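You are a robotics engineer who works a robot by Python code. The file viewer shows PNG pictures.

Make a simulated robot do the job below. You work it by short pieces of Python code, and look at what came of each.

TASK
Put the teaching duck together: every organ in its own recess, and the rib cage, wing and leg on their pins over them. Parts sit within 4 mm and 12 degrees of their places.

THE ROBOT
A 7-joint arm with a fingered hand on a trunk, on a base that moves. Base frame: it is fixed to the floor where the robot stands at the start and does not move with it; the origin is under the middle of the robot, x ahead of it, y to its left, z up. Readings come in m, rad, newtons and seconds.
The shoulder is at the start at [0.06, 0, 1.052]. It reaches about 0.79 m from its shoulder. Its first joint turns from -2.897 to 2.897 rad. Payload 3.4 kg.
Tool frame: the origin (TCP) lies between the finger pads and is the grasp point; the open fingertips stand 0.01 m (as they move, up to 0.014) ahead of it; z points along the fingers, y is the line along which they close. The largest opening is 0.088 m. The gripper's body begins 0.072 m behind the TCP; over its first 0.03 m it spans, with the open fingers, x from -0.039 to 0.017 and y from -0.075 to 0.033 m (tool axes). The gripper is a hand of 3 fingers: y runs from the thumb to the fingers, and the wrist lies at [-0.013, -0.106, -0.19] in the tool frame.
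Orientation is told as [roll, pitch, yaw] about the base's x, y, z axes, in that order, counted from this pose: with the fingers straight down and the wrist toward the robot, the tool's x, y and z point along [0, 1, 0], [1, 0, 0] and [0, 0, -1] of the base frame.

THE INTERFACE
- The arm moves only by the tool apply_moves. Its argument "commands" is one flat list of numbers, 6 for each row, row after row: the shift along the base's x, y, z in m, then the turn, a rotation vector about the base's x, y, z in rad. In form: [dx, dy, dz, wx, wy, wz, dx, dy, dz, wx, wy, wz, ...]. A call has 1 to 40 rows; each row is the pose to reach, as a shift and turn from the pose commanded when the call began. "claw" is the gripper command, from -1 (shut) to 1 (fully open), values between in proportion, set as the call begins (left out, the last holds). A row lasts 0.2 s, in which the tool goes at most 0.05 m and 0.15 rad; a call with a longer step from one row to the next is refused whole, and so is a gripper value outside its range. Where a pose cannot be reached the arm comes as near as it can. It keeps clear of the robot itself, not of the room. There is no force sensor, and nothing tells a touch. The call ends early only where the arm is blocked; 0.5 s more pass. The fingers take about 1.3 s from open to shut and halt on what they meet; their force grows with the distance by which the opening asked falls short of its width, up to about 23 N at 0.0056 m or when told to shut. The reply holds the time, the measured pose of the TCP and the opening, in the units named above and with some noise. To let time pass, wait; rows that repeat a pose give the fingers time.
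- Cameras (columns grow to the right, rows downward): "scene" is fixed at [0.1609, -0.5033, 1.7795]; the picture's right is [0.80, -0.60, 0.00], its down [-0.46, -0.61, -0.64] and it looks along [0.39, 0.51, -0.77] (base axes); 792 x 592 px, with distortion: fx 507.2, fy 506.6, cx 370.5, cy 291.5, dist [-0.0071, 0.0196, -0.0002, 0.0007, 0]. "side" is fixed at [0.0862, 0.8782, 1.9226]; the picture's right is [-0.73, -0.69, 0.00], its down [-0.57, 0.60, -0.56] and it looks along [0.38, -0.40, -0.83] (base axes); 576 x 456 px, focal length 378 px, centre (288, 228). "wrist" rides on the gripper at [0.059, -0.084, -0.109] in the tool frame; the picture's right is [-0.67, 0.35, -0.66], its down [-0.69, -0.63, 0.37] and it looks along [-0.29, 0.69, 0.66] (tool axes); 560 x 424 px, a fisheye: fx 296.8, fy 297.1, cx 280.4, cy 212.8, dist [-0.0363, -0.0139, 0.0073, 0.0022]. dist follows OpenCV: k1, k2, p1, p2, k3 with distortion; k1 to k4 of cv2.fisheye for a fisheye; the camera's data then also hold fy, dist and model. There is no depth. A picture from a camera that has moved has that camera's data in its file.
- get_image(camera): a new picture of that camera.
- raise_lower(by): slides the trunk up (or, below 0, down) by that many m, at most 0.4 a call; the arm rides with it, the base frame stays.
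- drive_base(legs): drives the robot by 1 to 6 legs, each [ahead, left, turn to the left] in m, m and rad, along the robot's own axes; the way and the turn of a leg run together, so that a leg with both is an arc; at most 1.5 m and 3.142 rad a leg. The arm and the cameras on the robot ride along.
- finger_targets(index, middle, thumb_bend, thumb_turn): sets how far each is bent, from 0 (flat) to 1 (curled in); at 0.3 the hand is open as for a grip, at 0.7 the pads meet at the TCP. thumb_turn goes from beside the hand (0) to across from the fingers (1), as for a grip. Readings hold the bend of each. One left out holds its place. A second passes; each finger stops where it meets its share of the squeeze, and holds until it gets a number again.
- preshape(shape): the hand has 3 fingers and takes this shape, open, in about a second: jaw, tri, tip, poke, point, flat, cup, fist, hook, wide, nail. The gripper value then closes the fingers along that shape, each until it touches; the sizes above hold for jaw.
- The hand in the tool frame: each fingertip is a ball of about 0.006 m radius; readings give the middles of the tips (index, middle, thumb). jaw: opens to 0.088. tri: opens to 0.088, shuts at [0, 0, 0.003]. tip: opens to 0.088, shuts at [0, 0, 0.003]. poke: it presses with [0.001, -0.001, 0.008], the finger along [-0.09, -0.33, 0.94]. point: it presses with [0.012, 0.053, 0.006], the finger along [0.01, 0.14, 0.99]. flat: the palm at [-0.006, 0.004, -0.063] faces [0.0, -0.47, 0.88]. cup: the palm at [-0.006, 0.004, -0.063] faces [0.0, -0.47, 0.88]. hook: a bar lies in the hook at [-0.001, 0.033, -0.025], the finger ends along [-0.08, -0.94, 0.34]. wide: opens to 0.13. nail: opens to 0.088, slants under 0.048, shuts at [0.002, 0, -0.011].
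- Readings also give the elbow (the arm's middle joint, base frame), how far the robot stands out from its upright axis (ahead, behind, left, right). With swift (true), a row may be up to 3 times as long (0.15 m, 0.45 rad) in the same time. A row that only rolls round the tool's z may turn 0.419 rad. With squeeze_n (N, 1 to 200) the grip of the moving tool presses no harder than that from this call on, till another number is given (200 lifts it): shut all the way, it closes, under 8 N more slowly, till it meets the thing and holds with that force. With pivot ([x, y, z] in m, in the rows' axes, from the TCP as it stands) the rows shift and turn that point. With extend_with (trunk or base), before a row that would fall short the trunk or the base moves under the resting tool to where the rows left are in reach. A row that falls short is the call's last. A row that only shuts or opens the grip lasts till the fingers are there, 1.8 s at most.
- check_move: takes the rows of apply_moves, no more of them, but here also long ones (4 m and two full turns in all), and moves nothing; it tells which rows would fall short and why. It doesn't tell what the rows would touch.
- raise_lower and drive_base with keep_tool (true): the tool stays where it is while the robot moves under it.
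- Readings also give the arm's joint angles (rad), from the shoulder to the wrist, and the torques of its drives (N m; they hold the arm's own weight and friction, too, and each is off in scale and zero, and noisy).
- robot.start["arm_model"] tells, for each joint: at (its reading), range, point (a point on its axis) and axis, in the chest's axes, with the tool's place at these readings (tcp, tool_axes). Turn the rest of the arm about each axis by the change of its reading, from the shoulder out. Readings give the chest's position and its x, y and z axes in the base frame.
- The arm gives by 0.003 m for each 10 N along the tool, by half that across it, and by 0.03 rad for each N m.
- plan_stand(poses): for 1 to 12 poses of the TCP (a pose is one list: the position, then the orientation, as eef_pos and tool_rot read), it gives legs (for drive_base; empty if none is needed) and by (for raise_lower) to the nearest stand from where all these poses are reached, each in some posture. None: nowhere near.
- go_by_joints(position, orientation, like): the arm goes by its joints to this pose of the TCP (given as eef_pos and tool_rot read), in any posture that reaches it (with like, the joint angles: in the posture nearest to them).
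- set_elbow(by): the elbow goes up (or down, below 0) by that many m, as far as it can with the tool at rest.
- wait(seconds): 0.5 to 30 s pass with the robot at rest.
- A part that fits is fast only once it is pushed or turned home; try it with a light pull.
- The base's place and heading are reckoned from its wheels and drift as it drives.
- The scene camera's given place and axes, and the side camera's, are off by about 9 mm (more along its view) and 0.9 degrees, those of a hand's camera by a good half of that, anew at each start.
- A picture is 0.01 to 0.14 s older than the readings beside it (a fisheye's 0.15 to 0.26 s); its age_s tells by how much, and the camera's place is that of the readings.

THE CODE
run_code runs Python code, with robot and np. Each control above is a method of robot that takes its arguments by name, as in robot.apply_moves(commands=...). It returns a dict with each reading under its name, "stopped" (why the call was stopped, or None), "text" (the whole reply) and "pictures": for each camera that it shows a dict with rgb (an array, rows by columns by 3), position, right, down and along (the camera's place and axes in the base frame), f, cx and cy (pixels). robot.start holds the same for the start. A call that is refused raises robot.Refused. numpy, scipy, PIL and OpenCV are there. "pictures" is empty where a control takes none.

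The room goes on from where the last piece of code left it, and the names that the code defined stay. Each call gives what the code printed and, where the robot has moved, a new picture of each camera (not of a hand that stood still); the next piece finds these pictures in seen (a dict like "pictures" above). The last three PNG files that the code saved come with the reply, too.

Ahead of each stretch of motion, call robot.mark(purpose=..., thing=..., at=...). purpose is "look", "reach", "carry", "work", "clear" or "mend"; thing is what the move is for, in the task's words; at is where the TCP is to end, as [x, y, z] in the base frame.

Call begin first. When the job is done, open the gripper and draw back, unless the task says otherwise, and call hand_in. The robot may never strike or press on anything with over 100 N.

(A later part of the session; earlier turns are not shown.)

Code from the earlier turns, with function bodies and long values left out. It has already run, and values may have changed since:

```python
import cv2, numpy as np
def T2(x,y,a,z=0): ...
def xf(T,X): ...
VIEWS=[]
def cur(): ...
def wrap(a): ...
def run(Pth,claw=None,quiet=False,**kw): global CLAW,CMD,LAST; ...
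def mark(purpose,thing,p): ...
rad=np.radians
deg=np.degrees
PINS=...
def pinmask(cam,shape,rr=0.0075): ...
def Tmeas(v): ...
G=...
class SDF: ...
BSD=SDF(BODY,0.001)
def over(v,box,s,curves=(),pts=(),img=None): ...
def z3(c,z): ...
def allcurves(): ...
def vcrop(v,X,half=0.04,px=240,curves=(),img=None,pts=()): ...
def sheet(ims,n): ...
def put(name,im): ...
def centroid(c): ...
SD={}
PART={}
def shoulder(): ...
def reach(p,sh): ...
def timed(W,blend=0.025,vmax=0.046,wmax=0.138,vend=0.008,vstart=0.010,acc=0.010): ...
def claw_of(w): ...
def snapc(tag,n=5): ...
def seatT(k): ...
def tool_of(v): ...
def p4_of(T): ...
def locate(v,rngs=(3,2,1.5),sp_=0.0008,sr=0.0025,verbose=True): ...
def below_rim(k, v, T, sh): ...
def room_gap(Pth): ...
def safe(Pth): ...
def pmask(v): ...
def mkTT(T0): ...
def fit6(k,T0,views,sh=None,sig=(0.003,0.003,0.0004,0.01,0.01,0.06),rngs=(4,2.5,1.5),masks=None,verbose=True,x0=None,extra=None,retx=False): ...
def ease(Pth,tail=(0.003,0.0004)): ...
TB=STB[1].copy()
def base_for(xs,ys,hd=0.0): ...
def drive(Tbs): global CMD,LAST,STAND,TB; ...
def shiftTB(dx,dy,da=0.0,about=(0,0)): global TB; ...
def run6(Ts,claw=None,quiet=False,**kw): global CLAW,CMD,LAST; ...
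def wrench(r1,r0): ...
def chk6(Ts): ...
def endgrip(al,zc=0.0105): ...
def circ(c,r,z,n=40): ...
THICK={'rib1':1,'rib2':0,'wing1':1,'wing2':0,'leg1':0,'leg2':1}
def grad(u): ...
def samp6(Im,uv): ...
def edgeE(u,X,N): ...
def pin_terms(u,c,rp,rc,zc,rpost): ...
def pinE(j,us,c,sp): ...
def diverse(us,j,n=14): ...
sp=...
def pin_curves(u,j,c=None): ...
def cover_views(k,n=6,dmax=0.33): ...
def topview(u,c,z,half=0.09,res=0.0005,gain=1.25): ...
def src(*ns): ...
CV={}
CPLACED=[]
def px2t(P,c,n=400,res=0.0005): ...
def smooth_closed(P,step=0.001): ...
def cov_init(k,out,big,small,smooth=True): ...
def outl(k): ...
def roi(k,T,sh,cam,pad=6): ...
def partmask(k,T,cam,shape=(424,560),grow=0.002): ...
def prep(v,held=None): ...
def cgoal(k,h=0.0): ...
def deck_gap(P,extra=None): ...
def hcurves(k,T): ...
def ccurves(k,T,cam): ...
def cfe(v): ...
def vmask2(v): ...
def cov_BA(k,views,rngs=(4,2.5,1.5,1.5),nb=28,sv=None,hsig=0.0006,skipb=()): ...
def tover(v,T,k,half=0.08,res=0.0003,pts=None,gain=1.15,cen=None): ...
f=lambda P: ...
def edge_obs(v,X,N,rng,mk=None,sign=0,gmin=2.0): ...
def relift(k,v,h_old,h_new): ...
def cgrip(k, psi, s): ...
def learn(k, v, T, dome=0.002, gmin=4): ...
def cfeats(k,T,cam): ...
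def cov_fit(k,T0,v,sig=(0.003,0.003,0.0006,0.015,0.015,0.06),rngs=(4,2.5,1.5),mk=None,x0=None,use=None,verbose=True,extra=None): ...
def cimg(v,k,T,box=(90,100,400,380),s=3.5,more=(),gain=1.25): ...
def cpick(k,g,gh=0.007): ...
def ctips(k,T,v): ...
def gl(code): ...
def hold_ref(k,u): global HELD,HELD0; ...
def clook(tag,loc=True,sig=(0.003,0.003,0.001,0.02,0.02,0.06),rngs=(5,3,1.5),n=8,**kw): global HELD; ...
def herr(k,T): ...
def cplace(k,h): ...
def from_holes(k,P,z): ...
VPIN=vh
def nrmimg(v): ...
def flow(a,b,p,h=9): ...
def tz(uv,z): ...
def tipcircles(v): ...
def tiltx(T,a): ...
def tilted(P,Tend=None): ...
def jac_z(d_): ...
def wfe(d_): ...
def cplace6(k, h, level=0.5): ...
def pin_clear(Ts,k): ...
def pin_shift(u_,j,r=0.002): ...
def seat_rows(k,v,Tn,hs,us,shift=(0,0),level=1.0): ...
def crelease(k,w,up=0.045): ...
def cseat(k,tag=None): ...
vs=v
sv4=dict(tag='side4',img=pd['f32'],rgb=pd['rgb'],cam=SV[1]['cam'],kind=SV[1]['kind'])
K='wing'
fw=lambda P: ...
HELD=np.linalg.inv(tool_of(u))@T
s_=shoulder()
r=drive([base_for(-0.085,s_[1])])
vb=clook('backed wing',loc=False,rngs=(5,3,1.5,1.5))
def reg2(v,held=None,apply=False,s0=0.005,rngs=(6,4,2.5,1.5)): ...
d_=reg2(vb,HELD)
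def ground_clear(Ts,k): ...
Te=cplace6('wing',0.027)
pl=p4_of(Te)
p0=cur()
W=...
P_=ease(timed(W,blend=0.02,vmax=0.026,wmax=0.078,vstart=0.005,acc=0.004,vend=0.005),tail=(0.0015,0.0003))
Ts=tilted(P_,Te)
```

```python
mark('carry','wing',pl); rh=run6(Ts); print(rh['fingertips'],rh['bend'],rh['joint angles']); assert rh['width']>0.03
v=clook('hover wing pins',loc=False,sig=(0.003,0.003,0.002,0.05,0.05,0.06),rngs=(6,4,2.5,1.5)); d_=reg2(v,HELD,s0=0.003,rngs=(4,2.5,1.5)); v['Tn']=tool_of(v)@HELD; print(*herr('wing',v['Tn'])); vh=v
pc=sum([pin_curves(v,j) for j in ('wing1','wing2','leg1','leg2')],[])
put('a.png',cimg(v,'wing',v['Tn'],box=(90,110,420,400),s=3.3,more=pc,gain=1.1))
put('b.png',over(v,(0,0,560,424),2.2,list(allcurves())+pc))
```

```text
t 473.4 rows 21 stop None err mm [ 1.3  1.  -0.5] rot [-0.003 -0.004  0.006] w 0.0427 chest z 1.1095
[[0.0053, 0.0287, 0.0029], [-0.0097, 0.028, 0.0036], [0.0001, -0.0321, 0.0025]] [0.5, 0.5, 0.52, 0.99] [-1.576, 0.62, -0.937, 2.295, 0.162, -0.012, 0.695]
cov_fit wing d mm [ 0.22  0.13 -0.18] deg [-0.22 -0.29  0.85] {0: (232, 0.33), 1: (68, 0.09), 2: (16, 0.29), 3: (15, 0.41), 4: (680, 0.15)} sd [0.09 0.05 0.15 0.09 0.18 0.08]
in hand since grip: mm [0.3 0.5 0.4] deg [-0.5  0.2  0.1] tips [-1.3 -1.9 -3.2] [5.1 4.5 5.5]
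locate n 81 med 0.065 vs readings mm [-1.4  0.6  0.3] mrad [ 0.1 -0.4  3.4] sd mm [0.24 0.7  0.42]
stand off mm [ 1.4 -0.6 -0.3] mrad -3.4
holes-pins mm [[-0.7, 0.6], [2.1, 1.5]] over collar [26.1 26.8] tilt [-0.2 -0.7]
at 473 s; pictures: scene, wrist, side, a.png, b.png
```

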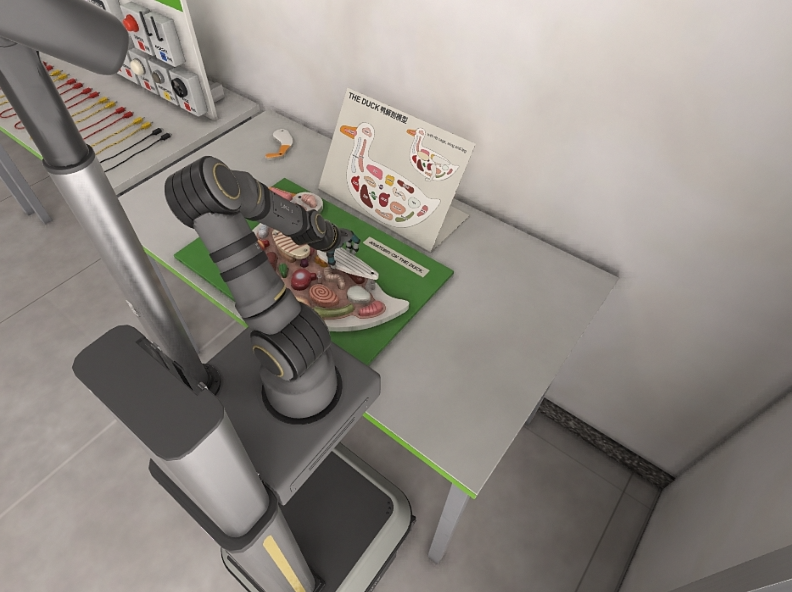

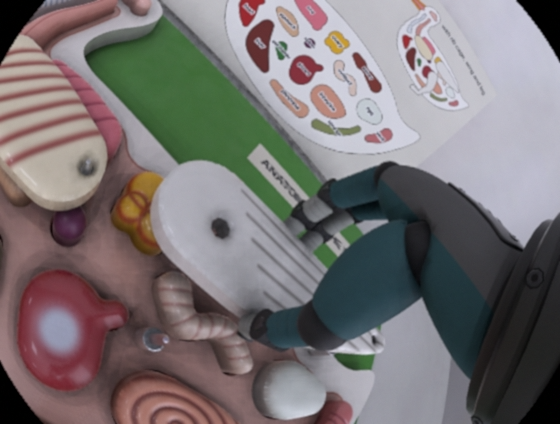

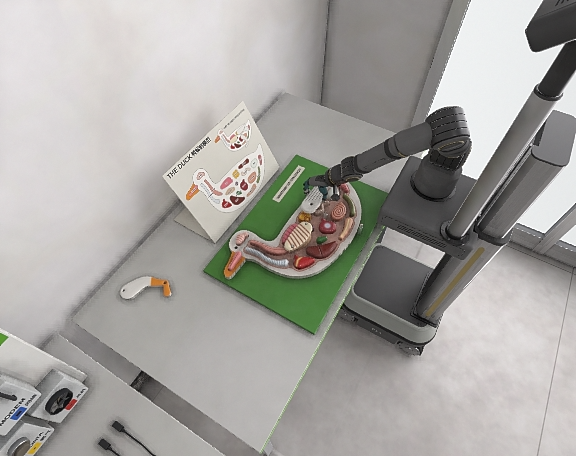

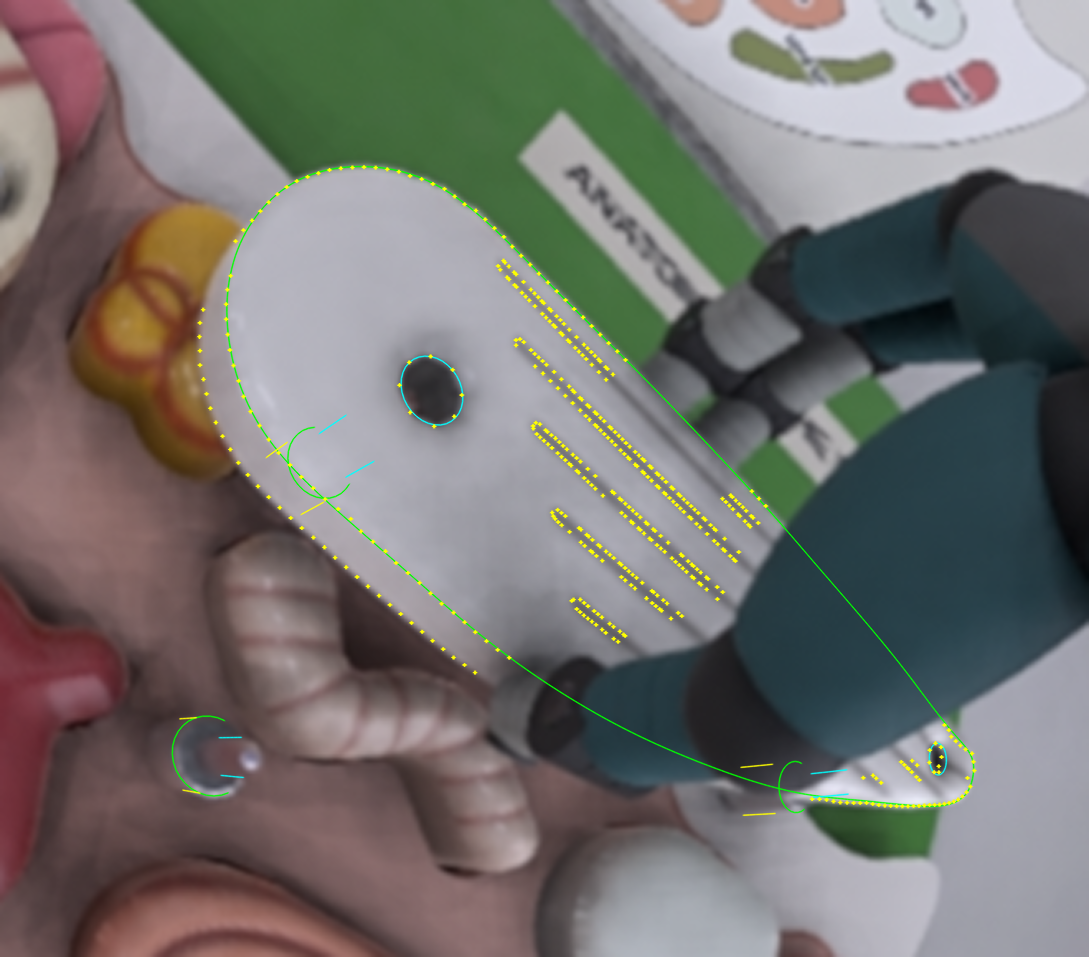

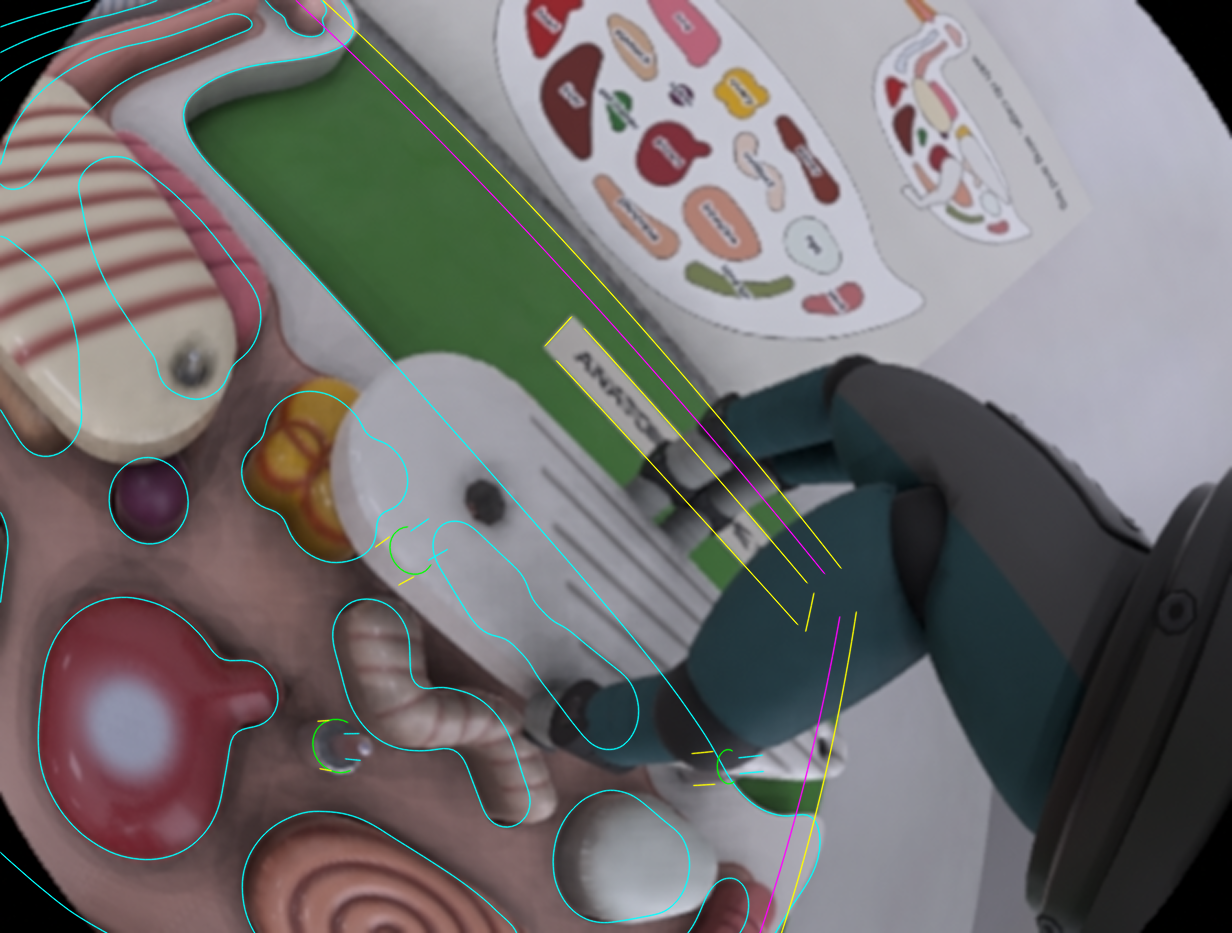

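```python
print('leg1',pin_shift(vh,'leg1'))
def organ_off(v,ks,held=None):
    out={}
    for k_ in ks:
        T=seatT(k_); sh=PART[k_]['sh']; v['tm']=v['hm']; mk=pmask(v)|below_rim(k_,v,T,sh)|pinmask(v['cam'],(424,560))
        for j in CPLACED: mk=mk|partmask(j,CV[j]['T'],v['cam'],grow=0.003)
        if held is not None: mk=mk|partmask(held[0],held[1],v['cam'],grow=0.003)
        try:
            Tn,e,Ob=fit6(k_,T,[v],sig=(0.003,0.003,0.0003,0.004,0.004,0.01),masks=[mk],rngs=(4,2.5,1.5),verbose=False)
            if Ob and len(Ob[0][1][0])>25: out[k_]=((Tn[:2,3]-T[:2,3])*1e3,e,len(Ob[0][1][0]))
        except Exception as e_: pass
    return out
ks=('gizzard','gut','egg','oviduct','ovary','spleen')
for w_,hd in((vh,('wing',vh['Tn'])),(vs,None),(VPIN,None),(VIEWS[133],None)):
    o_=organ_off(w_,ks,hd); print(w_['tag'],{k_:(a.round(1).tolist(),round(e,2),n) for k_,(a,e,n) in o_.items()},'mean',np.mean([a for a,_,_ in o_.values()],0).round(2))
put('a.png',sheet([vcrop(vh,[*PINS[j],G['ZD']+0.02],0.022,330,pin_curves(vh,j)) for j in('leg1','wing2','rib2')],3))
```

```text
leg1 (array([-0.0003,  0.    ]), 11.679347978061067, 11.242978762105306)
hover wing pins {'gizzard': ([0.9, -0.3], 0.38, 216), 'gut': ([0.8, -2.2], 0.22, 42), 'egg': ([0.5, -0.5], 0.2, 66), 'oviduct': ([0.3, -0.1], 0.29, 75)} mean [ 0.62 -0.75]
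seat rib {'gizzard': ([1.2, -0.5], 0.26, 80), 'gut': ([0.2, -0.6], 0.45, 76), 'oviduct': ([1.1, -0.8], 0.3, 93), 'ovary': ([1.1, -0.3], 0.46, 81)} mean [ 0.9  -0.53]
hover rib pins {'gizzard': ([1.0, 1.0], 0.23, 87), 'gut': ([-0.1, 1.3], 0.41, 80), 'oviduct': ([0.3, 0.6], 0.33, 100), 'ovary': ([0.3, 0.8], 0.44, 95)} mean [0.38 0.93]
seat cloaca {'gut': ([1.0, -0.6], 0.33, 105), 'egg': ([0.6, -0.6], 0.23, 100), 'oviduct': ([0.2, -0.5], 0.22, 100)} mean [ 0.6  -0.55]
at 473 s; pictures: a.png
```

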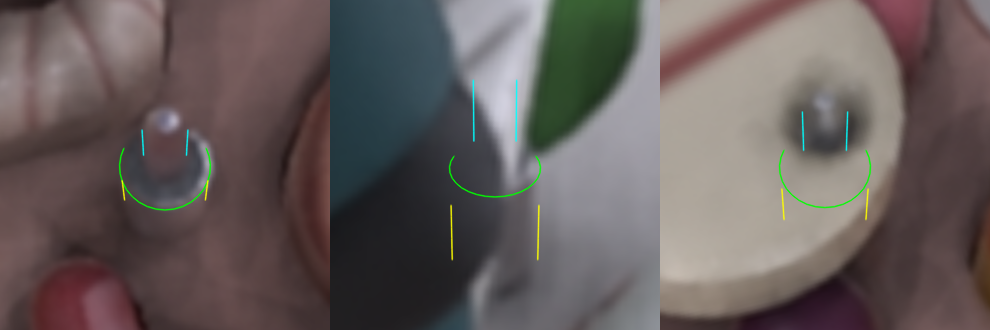

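```python
Ts=seat_rows('wing',vh,vh['Tn'],[0.0235,0.0205,0.0175,0.0125,0.007,0.0035,0.0026,0.0025],[0.6,1,1,1,1,1,1,1],shift=(-0.0001,0),level=0.7)
assert chk6(Ts).startswith('every'); mark('carry','wing',Ts[-1][:3,3]); r=run6(Ts); print(r['fingertips'],wrench(r,rh)[0])
v=clook('in wing',loc=False,sig=(0.003,0.003,0.003,0.06,0.06,0.06),rngs=(6,4,2.5,1.5),use=(0,1,4)); reg2(v,HELD,s0=0.002,rngs=(4,2.5,1.5)); v['Tn']=tool_of(v)@HELD; print(*herr('wing',v['Tn'])); vi=v
put('a.png',cimg(v,'wing',v['Tn'],box=(120,140,410,400),s=3.5,gain=1.1))
```

```text
t 475.6 rows 8 stop None err mm [0.2 0.8 0.9] rot [-0.001  0.001  0.005] w 0.0423 chest z 1.1095
[[0.0053, 0.0287, 0.0029], [-0.01, 0.028, 0.0045], [-0.0018, -0.0322, 0.0033]] [ 0.1  2.3 -1.4]
cov_fit wing d mm [ 0.21 -0.58 -0.11] deg [0.43 0.15 0.33] {0: (234, 0.27), 1: (71, 0.14), 4: (667, 0.13)} sd [0.1  0.06 0.18 0.1  0.19 0.09]
in hand since grip: mm [-0.1  0.7  0.5] deg [-0.3  0.6 -0.2] tips [-1.4 -2.1 -2.8] [5.2 3.9 4.7]
locate n 83 med 0.087 vs readings mm [-1.5  0.6 -0.1] mrad [0.4 1.1 2.4] sd mm [0.23 0.64 0.4 ]
stand off mm [ 1.5 -0.6  0.1] mrad -2.4
holes-pins mm [[-0.7, 0.2], [-0.2, 0.9]] over collar [3.4 2.1] tilt [0.5 0.4]
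at 476 s; pictures: scene, wrist, side, a.png
```

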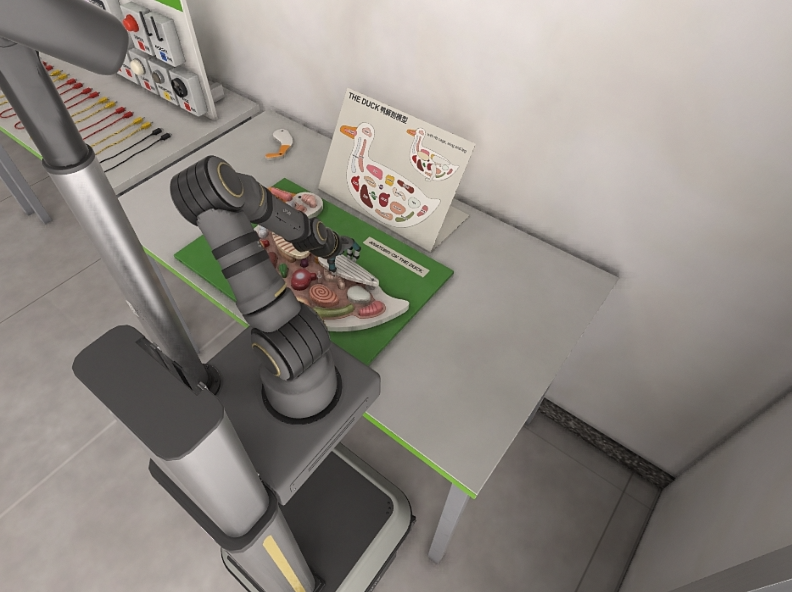

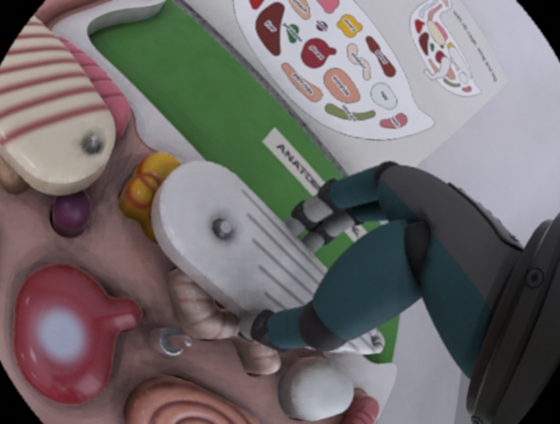

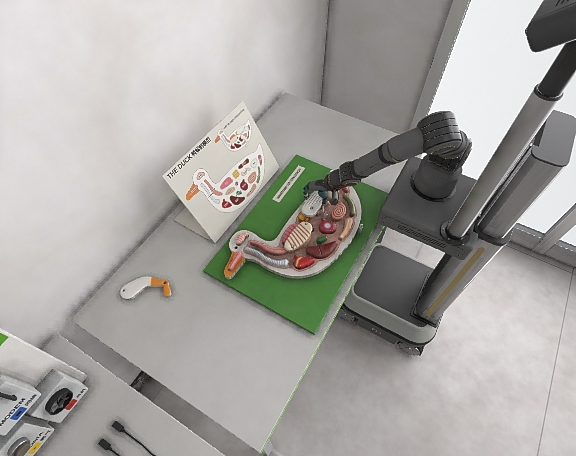

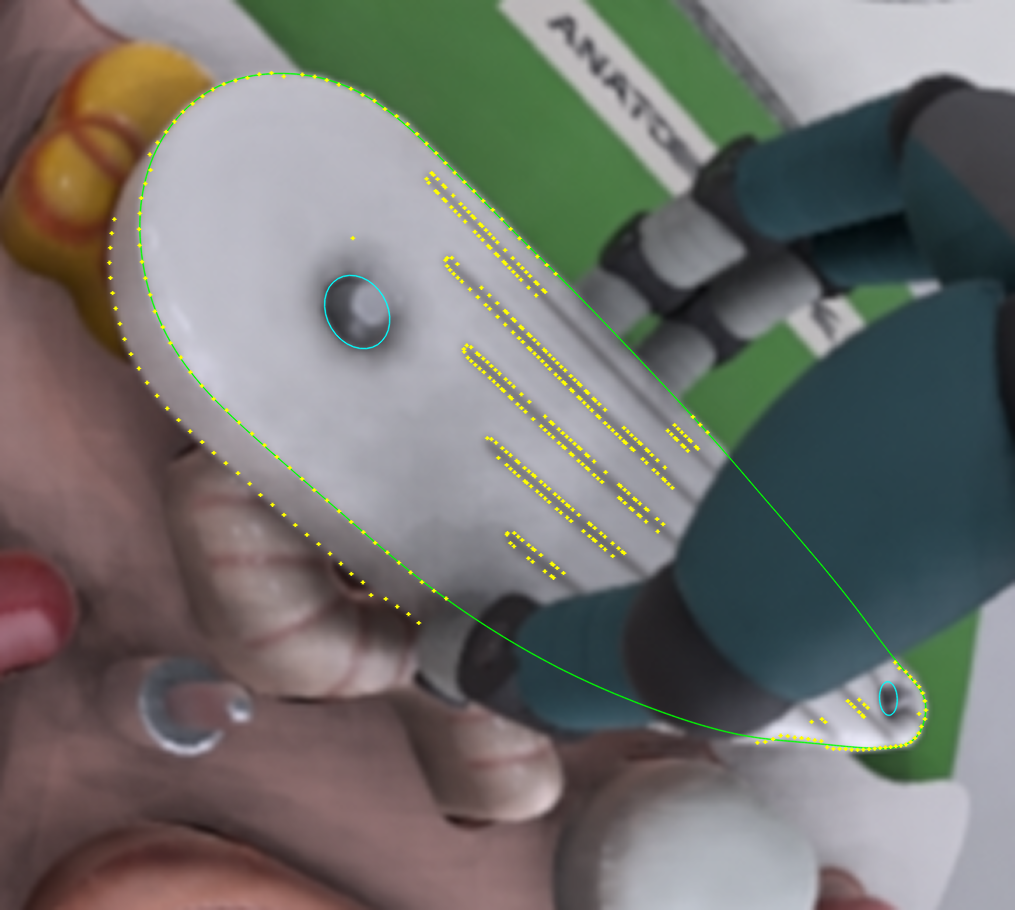

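```python
shiftTB(0.0015,-0.0006,-0.002,about=cur()[:2])
r=crelease('wing',0.066,0.05); CPLACED.append('wing'); K=None
v=cseat('wing'); vsw=v; put('a.png',cimg(v,'wing',v['Tn'],box=(90,170,370,410),s=3.5,gain=1.1))
put('b.png',topview(VIEWS[109],(0.565,0.455),0.812,half=0.09,res=0.00018,gain=1.15))
```

```text
t 478.3 rows 7 stop None err mm [ 0.4 -1.  -0.9] rot [-0.006  0.003  0.002] w 0.0677 chest z 1.1095
locate n 93 med 0.087 vs readings mm [ 0.1 -0.2 -0.5] mrad [ 0.3 -0.1  1.6] sd mm [0.27 0.6  0.45]
cov_fit wing d mm [-0.89 -0.12  2.01] deg [ 0.66 -0.17  0.84] {0: (255, 0.18), 1: (80, 0.21)} sd [0.12 0.08 0.36 0.22 0.36 0.12]
holes-pins mm [[-1.5, -0.3], [0.3, 0.5]] over collar [2.5 1.1] tilt [ 0.7 -0.2]
at 478 s; pictures: scene, wrist, side, a.png, b.png
```

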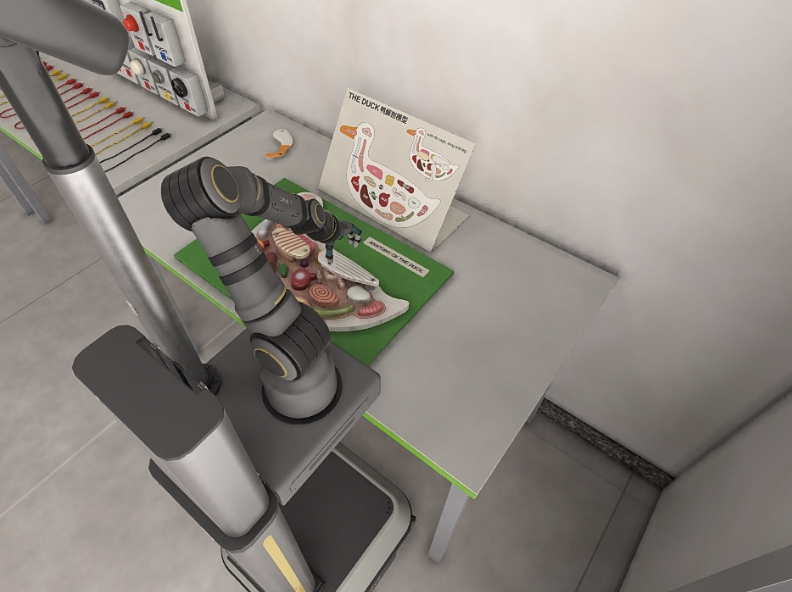

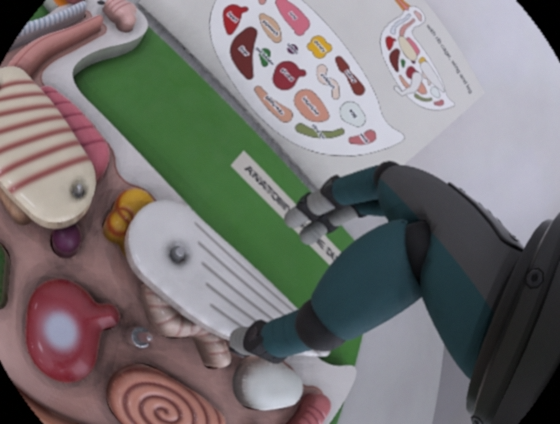

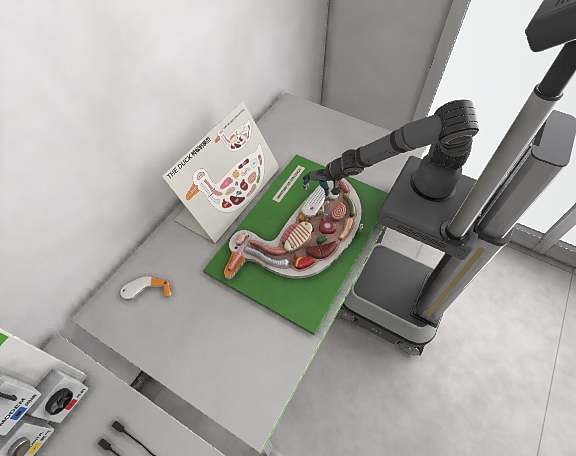

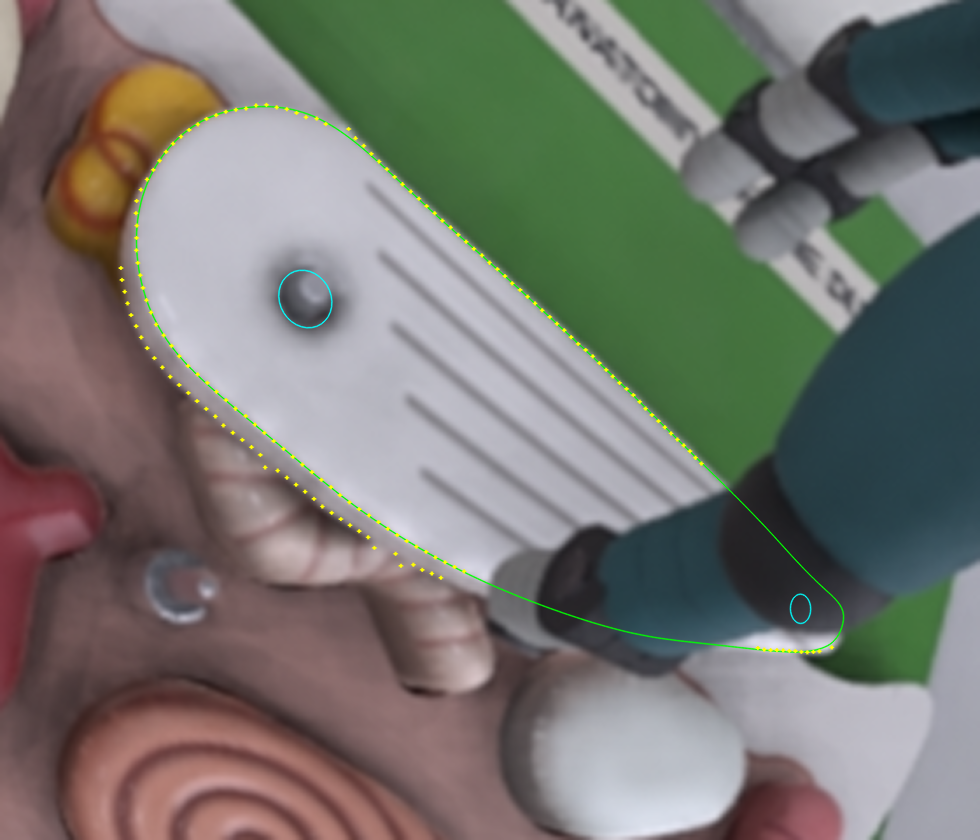

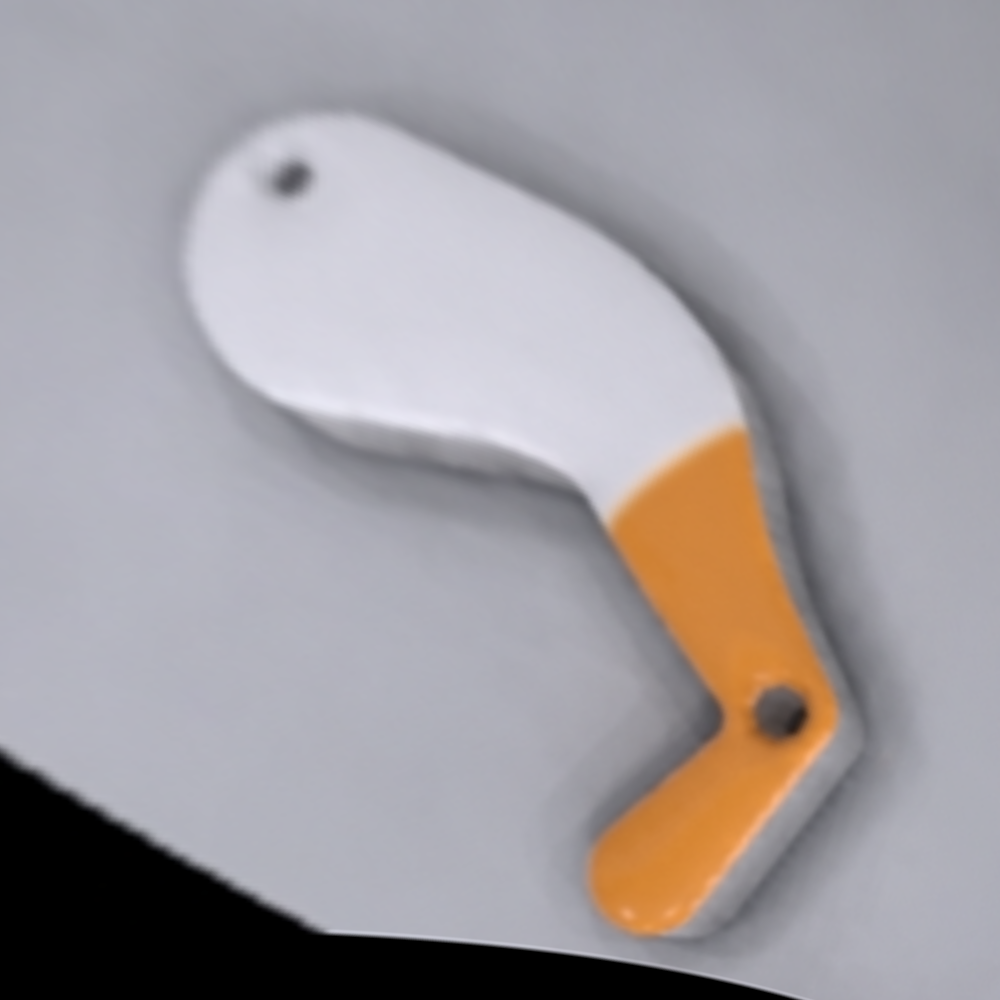

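```python
def cov_multi(k,views,T0,rngs=(3,2,1.5),scale=True,use=(0,1),csig=0.0005,far=-1.0):
    # joint pose of a seated cover from several views; each view may shift by csig; optional model scale
    TT=mkTT(T0); n=len(views); x=np.zeros(7+3*n); sg=np.r_[[0.003]*3,[0.05]*3,0.015 if scale else 1e-6,[csig]*(3*n)]
    def pts(y,iv,X): return xf(TT(y[:6]),X*(1+y[6]))+y[7+3*iv:10+3*iv]
    for rng in rngs:
        Ob=[]
        for iv,v in enumerate(views):
            T=TT(x[:6]); mk=vmask2(v)
            if v.get('held') not in(None,k) and 'Tn' in v: mk=mk|partmask(v['held'],v['Tn'],v['cam'],grow=0.003)
            for f,(X,N,s_,w) in enumerate(cfeats(k,T,v['cam'])):
                if f not in use or len(X)<3: continue
                dv=v['cam'].C-pts(x,iv,X); ok=((N@T[:3,:3].T)*dv).sum(1)/dv[:,2]>far; X=X[ok]; N=N[ok]
                if len(X)<3: continue
                e=edge_obs(v,pts(x,iv,X),N@T[:3,:3].T,rng,mk=mk)
                if e is not None: Ob.append((iv,X[e[0]],e[1],e[2],e[3]*w))
        def rs(y): return np.concatenate([((views[iv]['cam'].proj(pts(y,iv,X))-c)*nn).sum(1)*w/0.6 for iv,X,c,nn,w in Ob]+[y/sg])
        for it in range(3):
            r=rs(x); J=np.array([(rs(x+np.eye(len(x))[j]*1e-6)-r)/1e-6 for j in range(len(x))]).T; w=1/np.sqrt(1+(r/(0.4*rng))**2); w[-len(x):]=1; x=x-np.linalg.lstsq(J*w[:,None],r*w,rcond=None)[0]
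    sd=np.sqrt(np.diag(np.linalg.inv((J*w[:,None]).T@(J*w[:,None])))); T=TT(x[:6])
    print(k,*herr(k,T),'scale %.3f'%(1+x[6]),'sd z %.2f'%(sd[2]*1e3),'views',(x[7:].reshape(-1,3)*1e3).round(1).tolist(),'n',[sum(len(o[1]) for o in Ob if o[0]==i) for i in range(n)]); return T
Tr=cov_multi('rib',[vs,vh,vi,vsw],cgoal('rib'))
Tw=cov_multi('wing',[vsw],vsw['Tn'])
def tipcurves(j): return [(circ(PINS[j],0.00225 if THICK[j]==0 else 0.00125,G['ZD']+0.0372,16),(255,0,0),True)]
print(THICK,sp)
put('a.png',sheet([vcrop(w_,[*PINS[j],G['ZD']+0.033],0.016,330,tipcurves(j)+hc) for w_,j,hc in((vs,'rib2',hcurves('rib',Tr)),(vsw,'rib2',hcurves('rib',Tr)),(vi,'rib2',hcurves('rib',Tr)),(vsw,'leg1',[]),(VPIN,'wing1',[]),(vi,'wing1',hcurves('wing',vi['Tn'])),(vsw,'wing1',hcurves('wing',vsw['Tn'])),(VPIN,'rib2',[]))],4))
```

```text
rib holes-pins mm [[-0.8, -0.3], [-0.0, -0.6]] over collar [0.1 0.1] tilt [-0.   0.2] scale 1.002 sd z 0.65 views [[0.2, -0.5, -0.3], [-0.1, 0.1, 0.1], [-0.1, 0.1, 0.2], [-0.0, 0.2, -0.0]] n [280, 230, 207, 214]
wing holes-pins mm [[-1.5, -0.3], [0.3, 0.5]] over collar [2.5 1.1] tilt [ 0.7 -0.1] scale 1.000 sd z 1.83 views [[-0.0, -0.0, 0.0]] n [335]
{'rib1': 1, 'rib2': 0, 'wing1': 1, 'wing2': 0, 'leg1': 0, 'leg2': 1} [0.0028 0.0041 0.0061 0.0195 0.006 ]
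at 478 s; pictures: a.png
```

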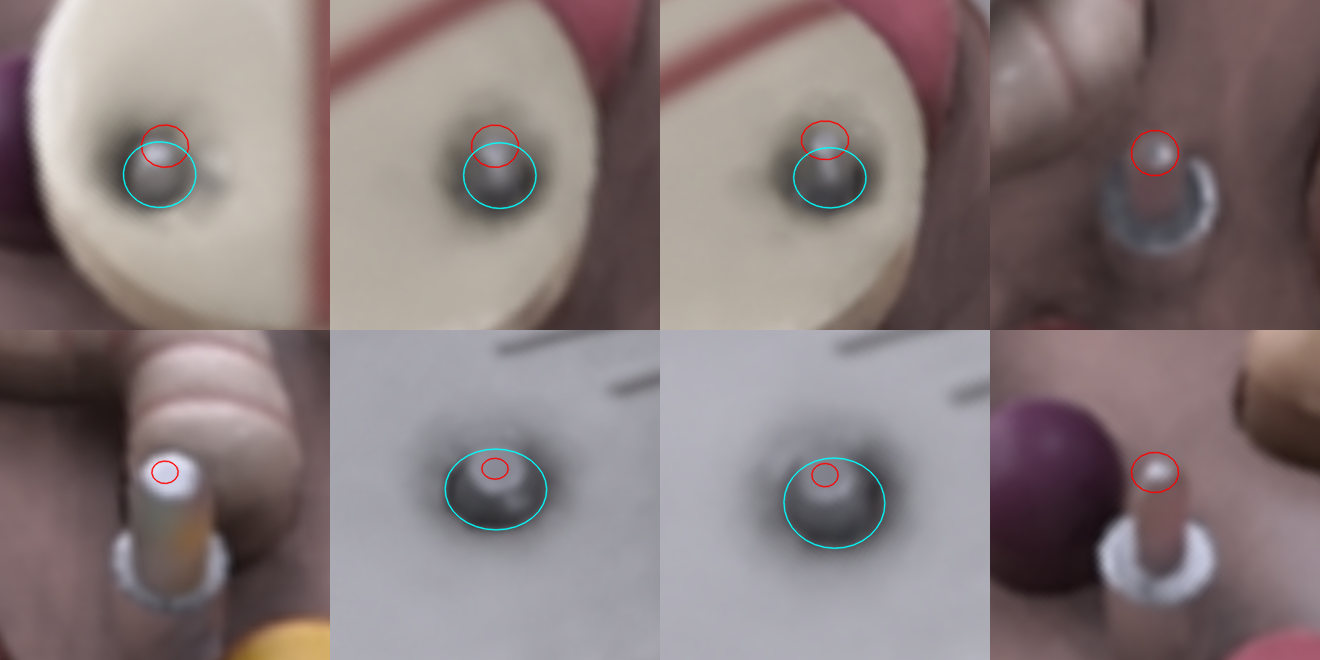

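```python
CV['rib']['T']=Tr; fl=lambda P:px2t(P,(0.565,0.455),1000,0.00018)
cov_init('leg',fl([(340,114),(400,133),(480,172),(560,212),(630,258),(690,315),(730,385),(748,440),(760,510),(785,585),(815,650),(834,695),(835,728),(800,770),(750,835),(700,905),(672,930),(635,933),(602,910),(590,875),(603,845),(660,792),(712,744),(723,716),(700,675),(655,600),(610,525),(583,482),(540,455),(480,434),(400,422),(320,414),(265,395),(215,350),(188,280),(193,205),(235,148),(285,120)]),*fl([(780,712),(292,178)]))
CV['leg'].update(h0=0.0112,hz=np.array([0.0118,0.012]),rh=np.array([0.0048,0.0035]))
LV=[VIEWS[109],VIEWS[110],VIEWS[129],VIEWS[121],sv4]
xs,Ob=cov_BA('leg',LV,rngs=(2.5,1.5,1.5),nb=60,skipb=(4,))
put('a.png',sheet([tover(u_,CV['leg']['T']@T2(*xs[i]),'leg',half=0.10,res=0.00045,pts=np.vstack([o[3] for o in Ob if o[0]==i]),cen=(0.565,0.455),gain=1.1) for i,u_ in enumerate(LV)],3))
Tg=cgoal('leg'); print(centroid(CV['leg']['out']),CV['leg']['T'][:3,3],Tg[:3,3],deg(np.arctan2(Tg[1,0],Tg[0,0])))
def area(o): return 0.5*abs(np.sum(o[:,0]*np.roll(o[:,1],-1)-o[:,1]*np.roll(o[:,0],-1)))*1e6
print({k_:round(area(CV[k_]['out'])) for k_ in CV})
for psi in(-35,-30,-25,-20,145,150,155,160):
    for s in(-0.006,0.0,0.003,0.008,0.014): g=cgrip('leg',rad(psi),s); print(psi,s,'w %.1f'%(g['w']*1e3),'dy %.1f'%(g['dy']*1e3),g['ang'].round(0),'com y %.1f'%(-1e3*g['xy']@np.array([np.cos(rad(psi)),np.sin(rad(psi))])))
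```

```text
h0 11.1 holes [[-51.9, -45.3], [44.0, 42.5]] r [4.9 2.9] z [11.6 11.6] spacing 130.1 sd [0.05 0.1  0.11 0.2  0.17 0.05 0.09 0.15 0.14] med 0.1
views [[0.0, -0.0, 0.0], [-0.7, 0.9, -0.1], [-2.1, 2.3, 0.2], [-0.9, 0.7, -0.0], [-2.4, 1.2, -0.2]]
[-0.0007 -0.0005] [0.5786 0.4497 0.8008] [ 0.1312 -0.0828  0.8523] -37.169958659184694
{'rib': 5979, 'wing': 7287, 'leg': 6302}
-35 -0.006 w 37.8 dy 2.7 [ -6. -16. -10.] com y -14.8
-35 0.0 w 40.1 dy 1.6 [ -2. -12. -19.] com y -14.6
-35 0.003 w 41.5 dy 1.0 [ -0. -11. -22.] com y -14.2
-35 0.008 w 44.1 dy 0.2 [  4.  -6. -27.] com y -13.1
-35 0.014 w 46.9 dy -0.8 [  8.  -2. -24.] com y -11.6
-30 -0.006 w 38.2 dy 3.3 [ -8. -19.  -4.] com y -14.6
-30 0.0 w 40.2 dy 2.2 [ -4. -15. -12.] com y -14.9
-30 0.003 w 41.3 dy 1.6 [ -2. -11. -16.] com y -14.7
-30 0.008 w 43.5 dy 0.8 [  1.  -8. -22.] com y -14.1
-30 0.014 w 46.0 dy -0.1 [  3.  -4. -20.] com y -13.0
-25 -0.006 w 39.0 dy 3.9 [-11. -22.   4.] com y -14.5
-25 0.0 w 40.5 dy 2.8 [ -7. -16.  -5.] com y -15.2
-25 0.003 w 41.4 dy 2.3 [ -5. -14. -10.] com y -15.2
-25 0.008 w 43.2 dy 1.4 [ -2. -11. -16.] com y -15.0
-25 0.014 w 45.5 dy 0.7 [ -1.  -7. -16.] com y -14.4
-20 -0.006 w 40.0 dy 4.6 [-14. -23.  11.] com y -14.3
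-20 0.0 w 41.1 dy 3.4 [ -9. -19.   1.] com y -15.5
-20 0.003 w 41.8 dy 2.9 [ -7. -17.  -4.] com y -15.8
-20 0.008 w 43.3 dy 2.1 [ -6. -14. -10.] com y -16.0
-20 0.014 w 45.4 dy 1.7 [ -6.  -9. -11.] com y -15.8
145 -0.006 w 44.5 dy -6.5 [20. 24.  2.] com y 13.2
145 0.0 w 42.0 dy -5.2 [12. 27.  5.] com y 14.2
145 0.003 w 40.7 dy -4.2 [ 6. 26.  7.] com y 14.5
145 0.008 w 39.0 dy -1.7 [-15.  20.  12.] com y 14.5
145 0.014 w 38.1 dy 2.5 [-25.  12.  15.] com y 13.6
150 -0.006 w 44.0 dy -4.9 [14. 20.  4.] com y 14.1
150 0.0 w 41.8 dy -3.5 [ 5. 22.  8.] com y 14.6
150 0.003 w 40.8 dy -2.5 [-1. 21. 10.] com y 14.7
150 0.008 w 39.7 dy 0.2 [-25.  14.  13.] com y 14.3
150 0.014 w 39.2 dy 4.4 [-29.   5.  18.] com y 12.8
155 -0.006 w 43.8 dy -3.5 [ 7. 15.  6.] com y 15.0
155 0.0 w 42.0 dy -1.9 [-1. 17. 10.] com y 15.1
155 0.003 w 41.2 dy -0.8 [-8. 14. 12.] com y 14.9
155 0.008 w 40.6 dy 2.2 [-32.   7.  16.] com y 14.0
155 0.014 w 40.6 dy 6.5 [-34.  -1.  21.] com y 12.1
160 -0.006 w 43.9 dy -2.0 [-0. 11.  8.] com y 15.9
160 0.0 w 42.5 dy -0.3 [-9. 11. 13.] com y 15.6
160 0.003 w 41.9 dy 0.9 [-19.   7.  15.] com y 15.2
160 0.008 w 41.9 dy 4.4 [-39.  -0.  18.] com y 13.7
160 0.014 w 42.4 dy 8.8 [-38.  -9.  22.] com y 11.3
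at 478 s; pictures: a.png
```

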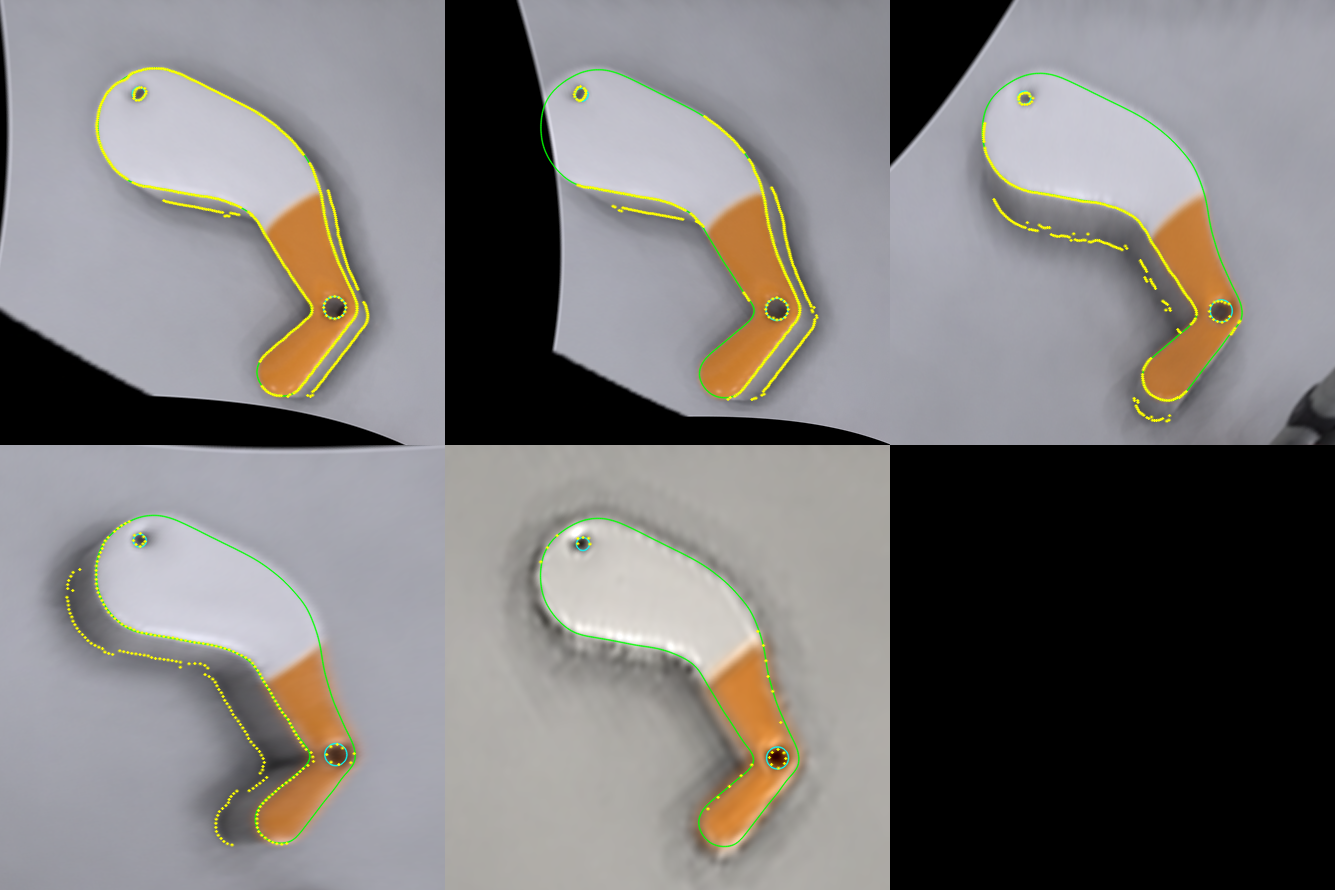

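```python
CV['wing']['T']=cgoal('wing'); CV['leg']['rh'][1]=0.0033
GR=cgrip('leg',rad(-23),0.001); print(GR); pk=cpick('leg',GR); pk[2]=0.840; print(pk,reach(pk,np.array([0.025,0.29,1.109])),cur(),shoulder())
mark('reach','leg',pk); s_=shoulder(); r=drive([base_for(s_[0],0.035),base_for(0.025,0.29)]); print(cur())
v=snapc('after drive',8); put('a.png',over(v,(0,0,560,424),2,list(allcurves())+[(xf(CV['leg']['T'],z3(CV['leg']['out'],0.011)),(0,255,0),True)]))
```

```text
{'psi': np.float64(-0.4014257279586958), 's': 0.001, 'xy': array([ 0.0145, -0.0051]), 'w': np.float64(0.04097784978713616), 'dy': np.float64(0.0028623920941204806), 'ang': array([ -6.5207, -16.8458,  -4.1421]), 'y': array([ 0.0279,  0.0251, -0.0265])}
[ 0.594   0.4442  0.84   -0.4014] (np.float64(0.5074357296734627), np.float64(-0.7765453019402773), np.float64(0.3751195739815816)) [ 0.2483 -0.1028  0.9133 -0.0285] [-0.0893 -0.3007  1.1098]
legs [[0.001, 0.336, -0.005], [0.114, 0.255, 0.0]] stop None t 482.1 ride-along vs reading mm [ 1.  -1.6 -0.3] [0.46, 0.278, 0.277, 0.278]
shoulder [0.0285 0.2907 1.1098]
[ 0.3692  0.4829  0.9133 -0.0439]
at 482 s; pictures: scene, wrist, side, a.png
```

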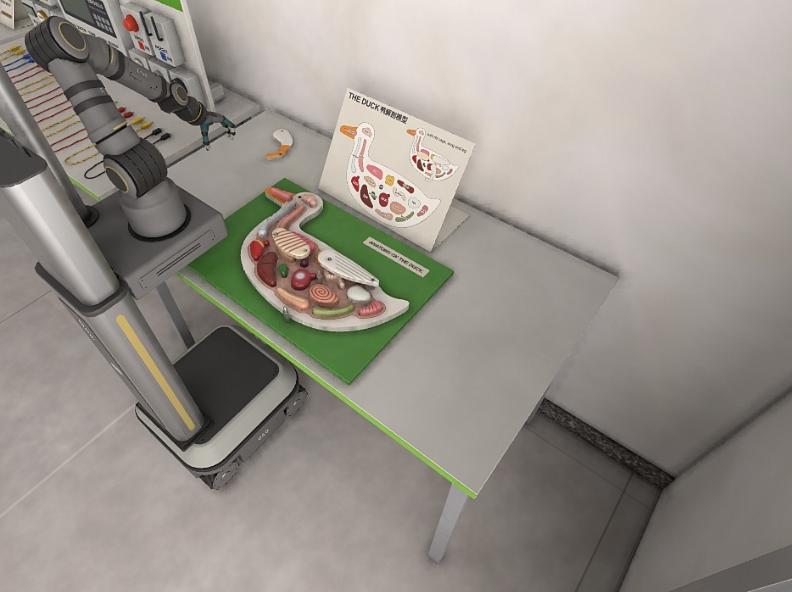

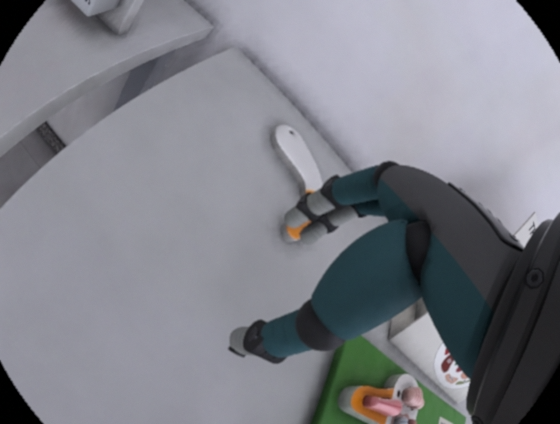

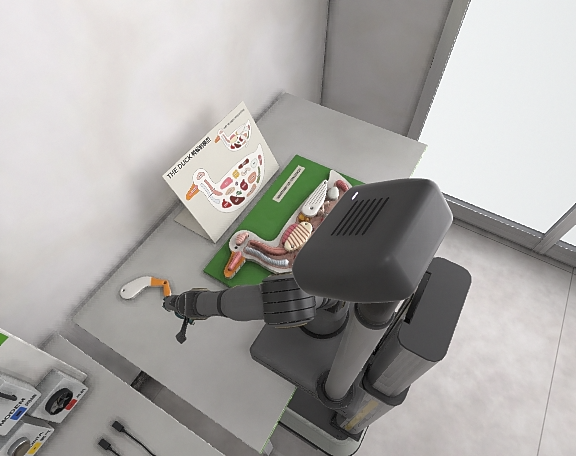

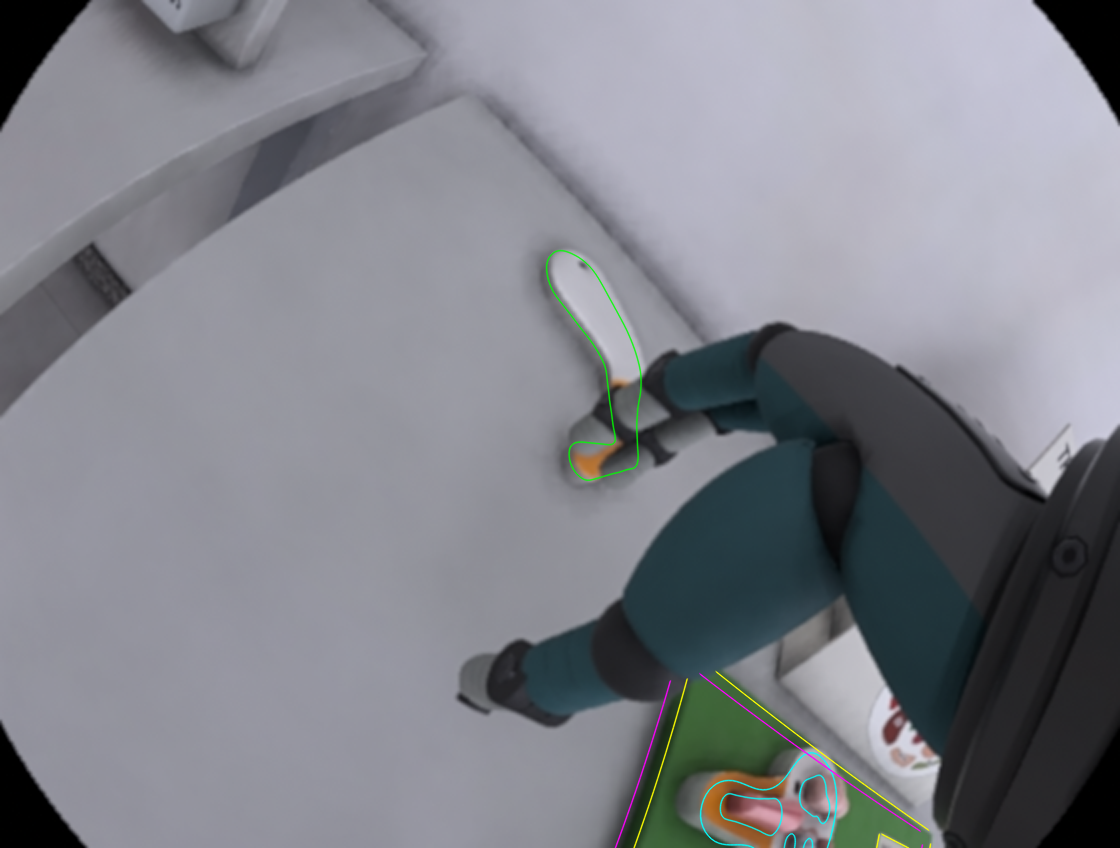

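```python
K='leg'; pk[:2]+=[0.002,0.0]; p0=cur(); W=np.array([p0,[pk[0]-0.015,pk[1]+0.003,0.862,pk[3]],pk]); P_=ease(timed(W,blend=0.02)); safe(P_); print(len(P_),room_gap(P_))
mark('reach','leg',pk); rH=run(P_,claw=claw_of(0.056)); print(rH['fingertips'])
v=snapc('hover leg',10); prep(v); l0=v; best=None
for dx in(-0.004,0,0.004):
    for dy in(-0.004,0,0.004):
        T=cov_fit('leg',CV['leg']['T'],v,sig=(0.005,0.005,0.001,0.004,0.004,0.02),rngs=(6,4,2.5,1.5),x0=np.array([dx,dy,0,0,0,0.]),verbose=False); n_=len(v['cp'])
        if best is None or n_>best[0]: best=(n_,T)
T=cov_fit('leg',best[1],v,sig=(0.005,0.005,0.002,0.004,0.004,0.02),rngs=(2.5,1.5)); print((T[:3,3]-CV['leg']['T'][:3,3])*1e3,deg(np.arctan2(T[1,0],T[0,0])),*ctips('leg',T,v))
put('a.png',cimg(v,'leg',T,box=(120,170,380,424),s=3.8))
```

```text
11 (np.float64(0.20182472107245522), np.float64(0.045133229550764174))
t 485.6 rows 11 stop None err mm [0.6 1.  0. ] rot [-0.002  0.004 -0.002] w 0.0567 q [-0.817, 1.213, -0.73, 1.22, 0.305, 0.454, 0.785] chest z 1.1083
[[0.0049, 0.0335, 0.0045], [-0.0091, 0.0338, 0.0046], [0.0007, -0.0344, 0.003]]
cov_fit leg d mm [-0.01  0.02 -0.02] deg [-0.14 -0.04 -0.05] {0: (302, 0.22), 1: (108, 0.27), 2: (14, 0.6), 3: (16, 0.52)} sd [0.06 0.08 0.1  0.14 0.09 0.09]
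[ 3.5369 -0.0502  1.1995] -0.4326639791698018 [5.3 8.1 7.9] [32.8 32.7 35.1]
at 486 s; pictures: scene, wrist, side, a.png
```

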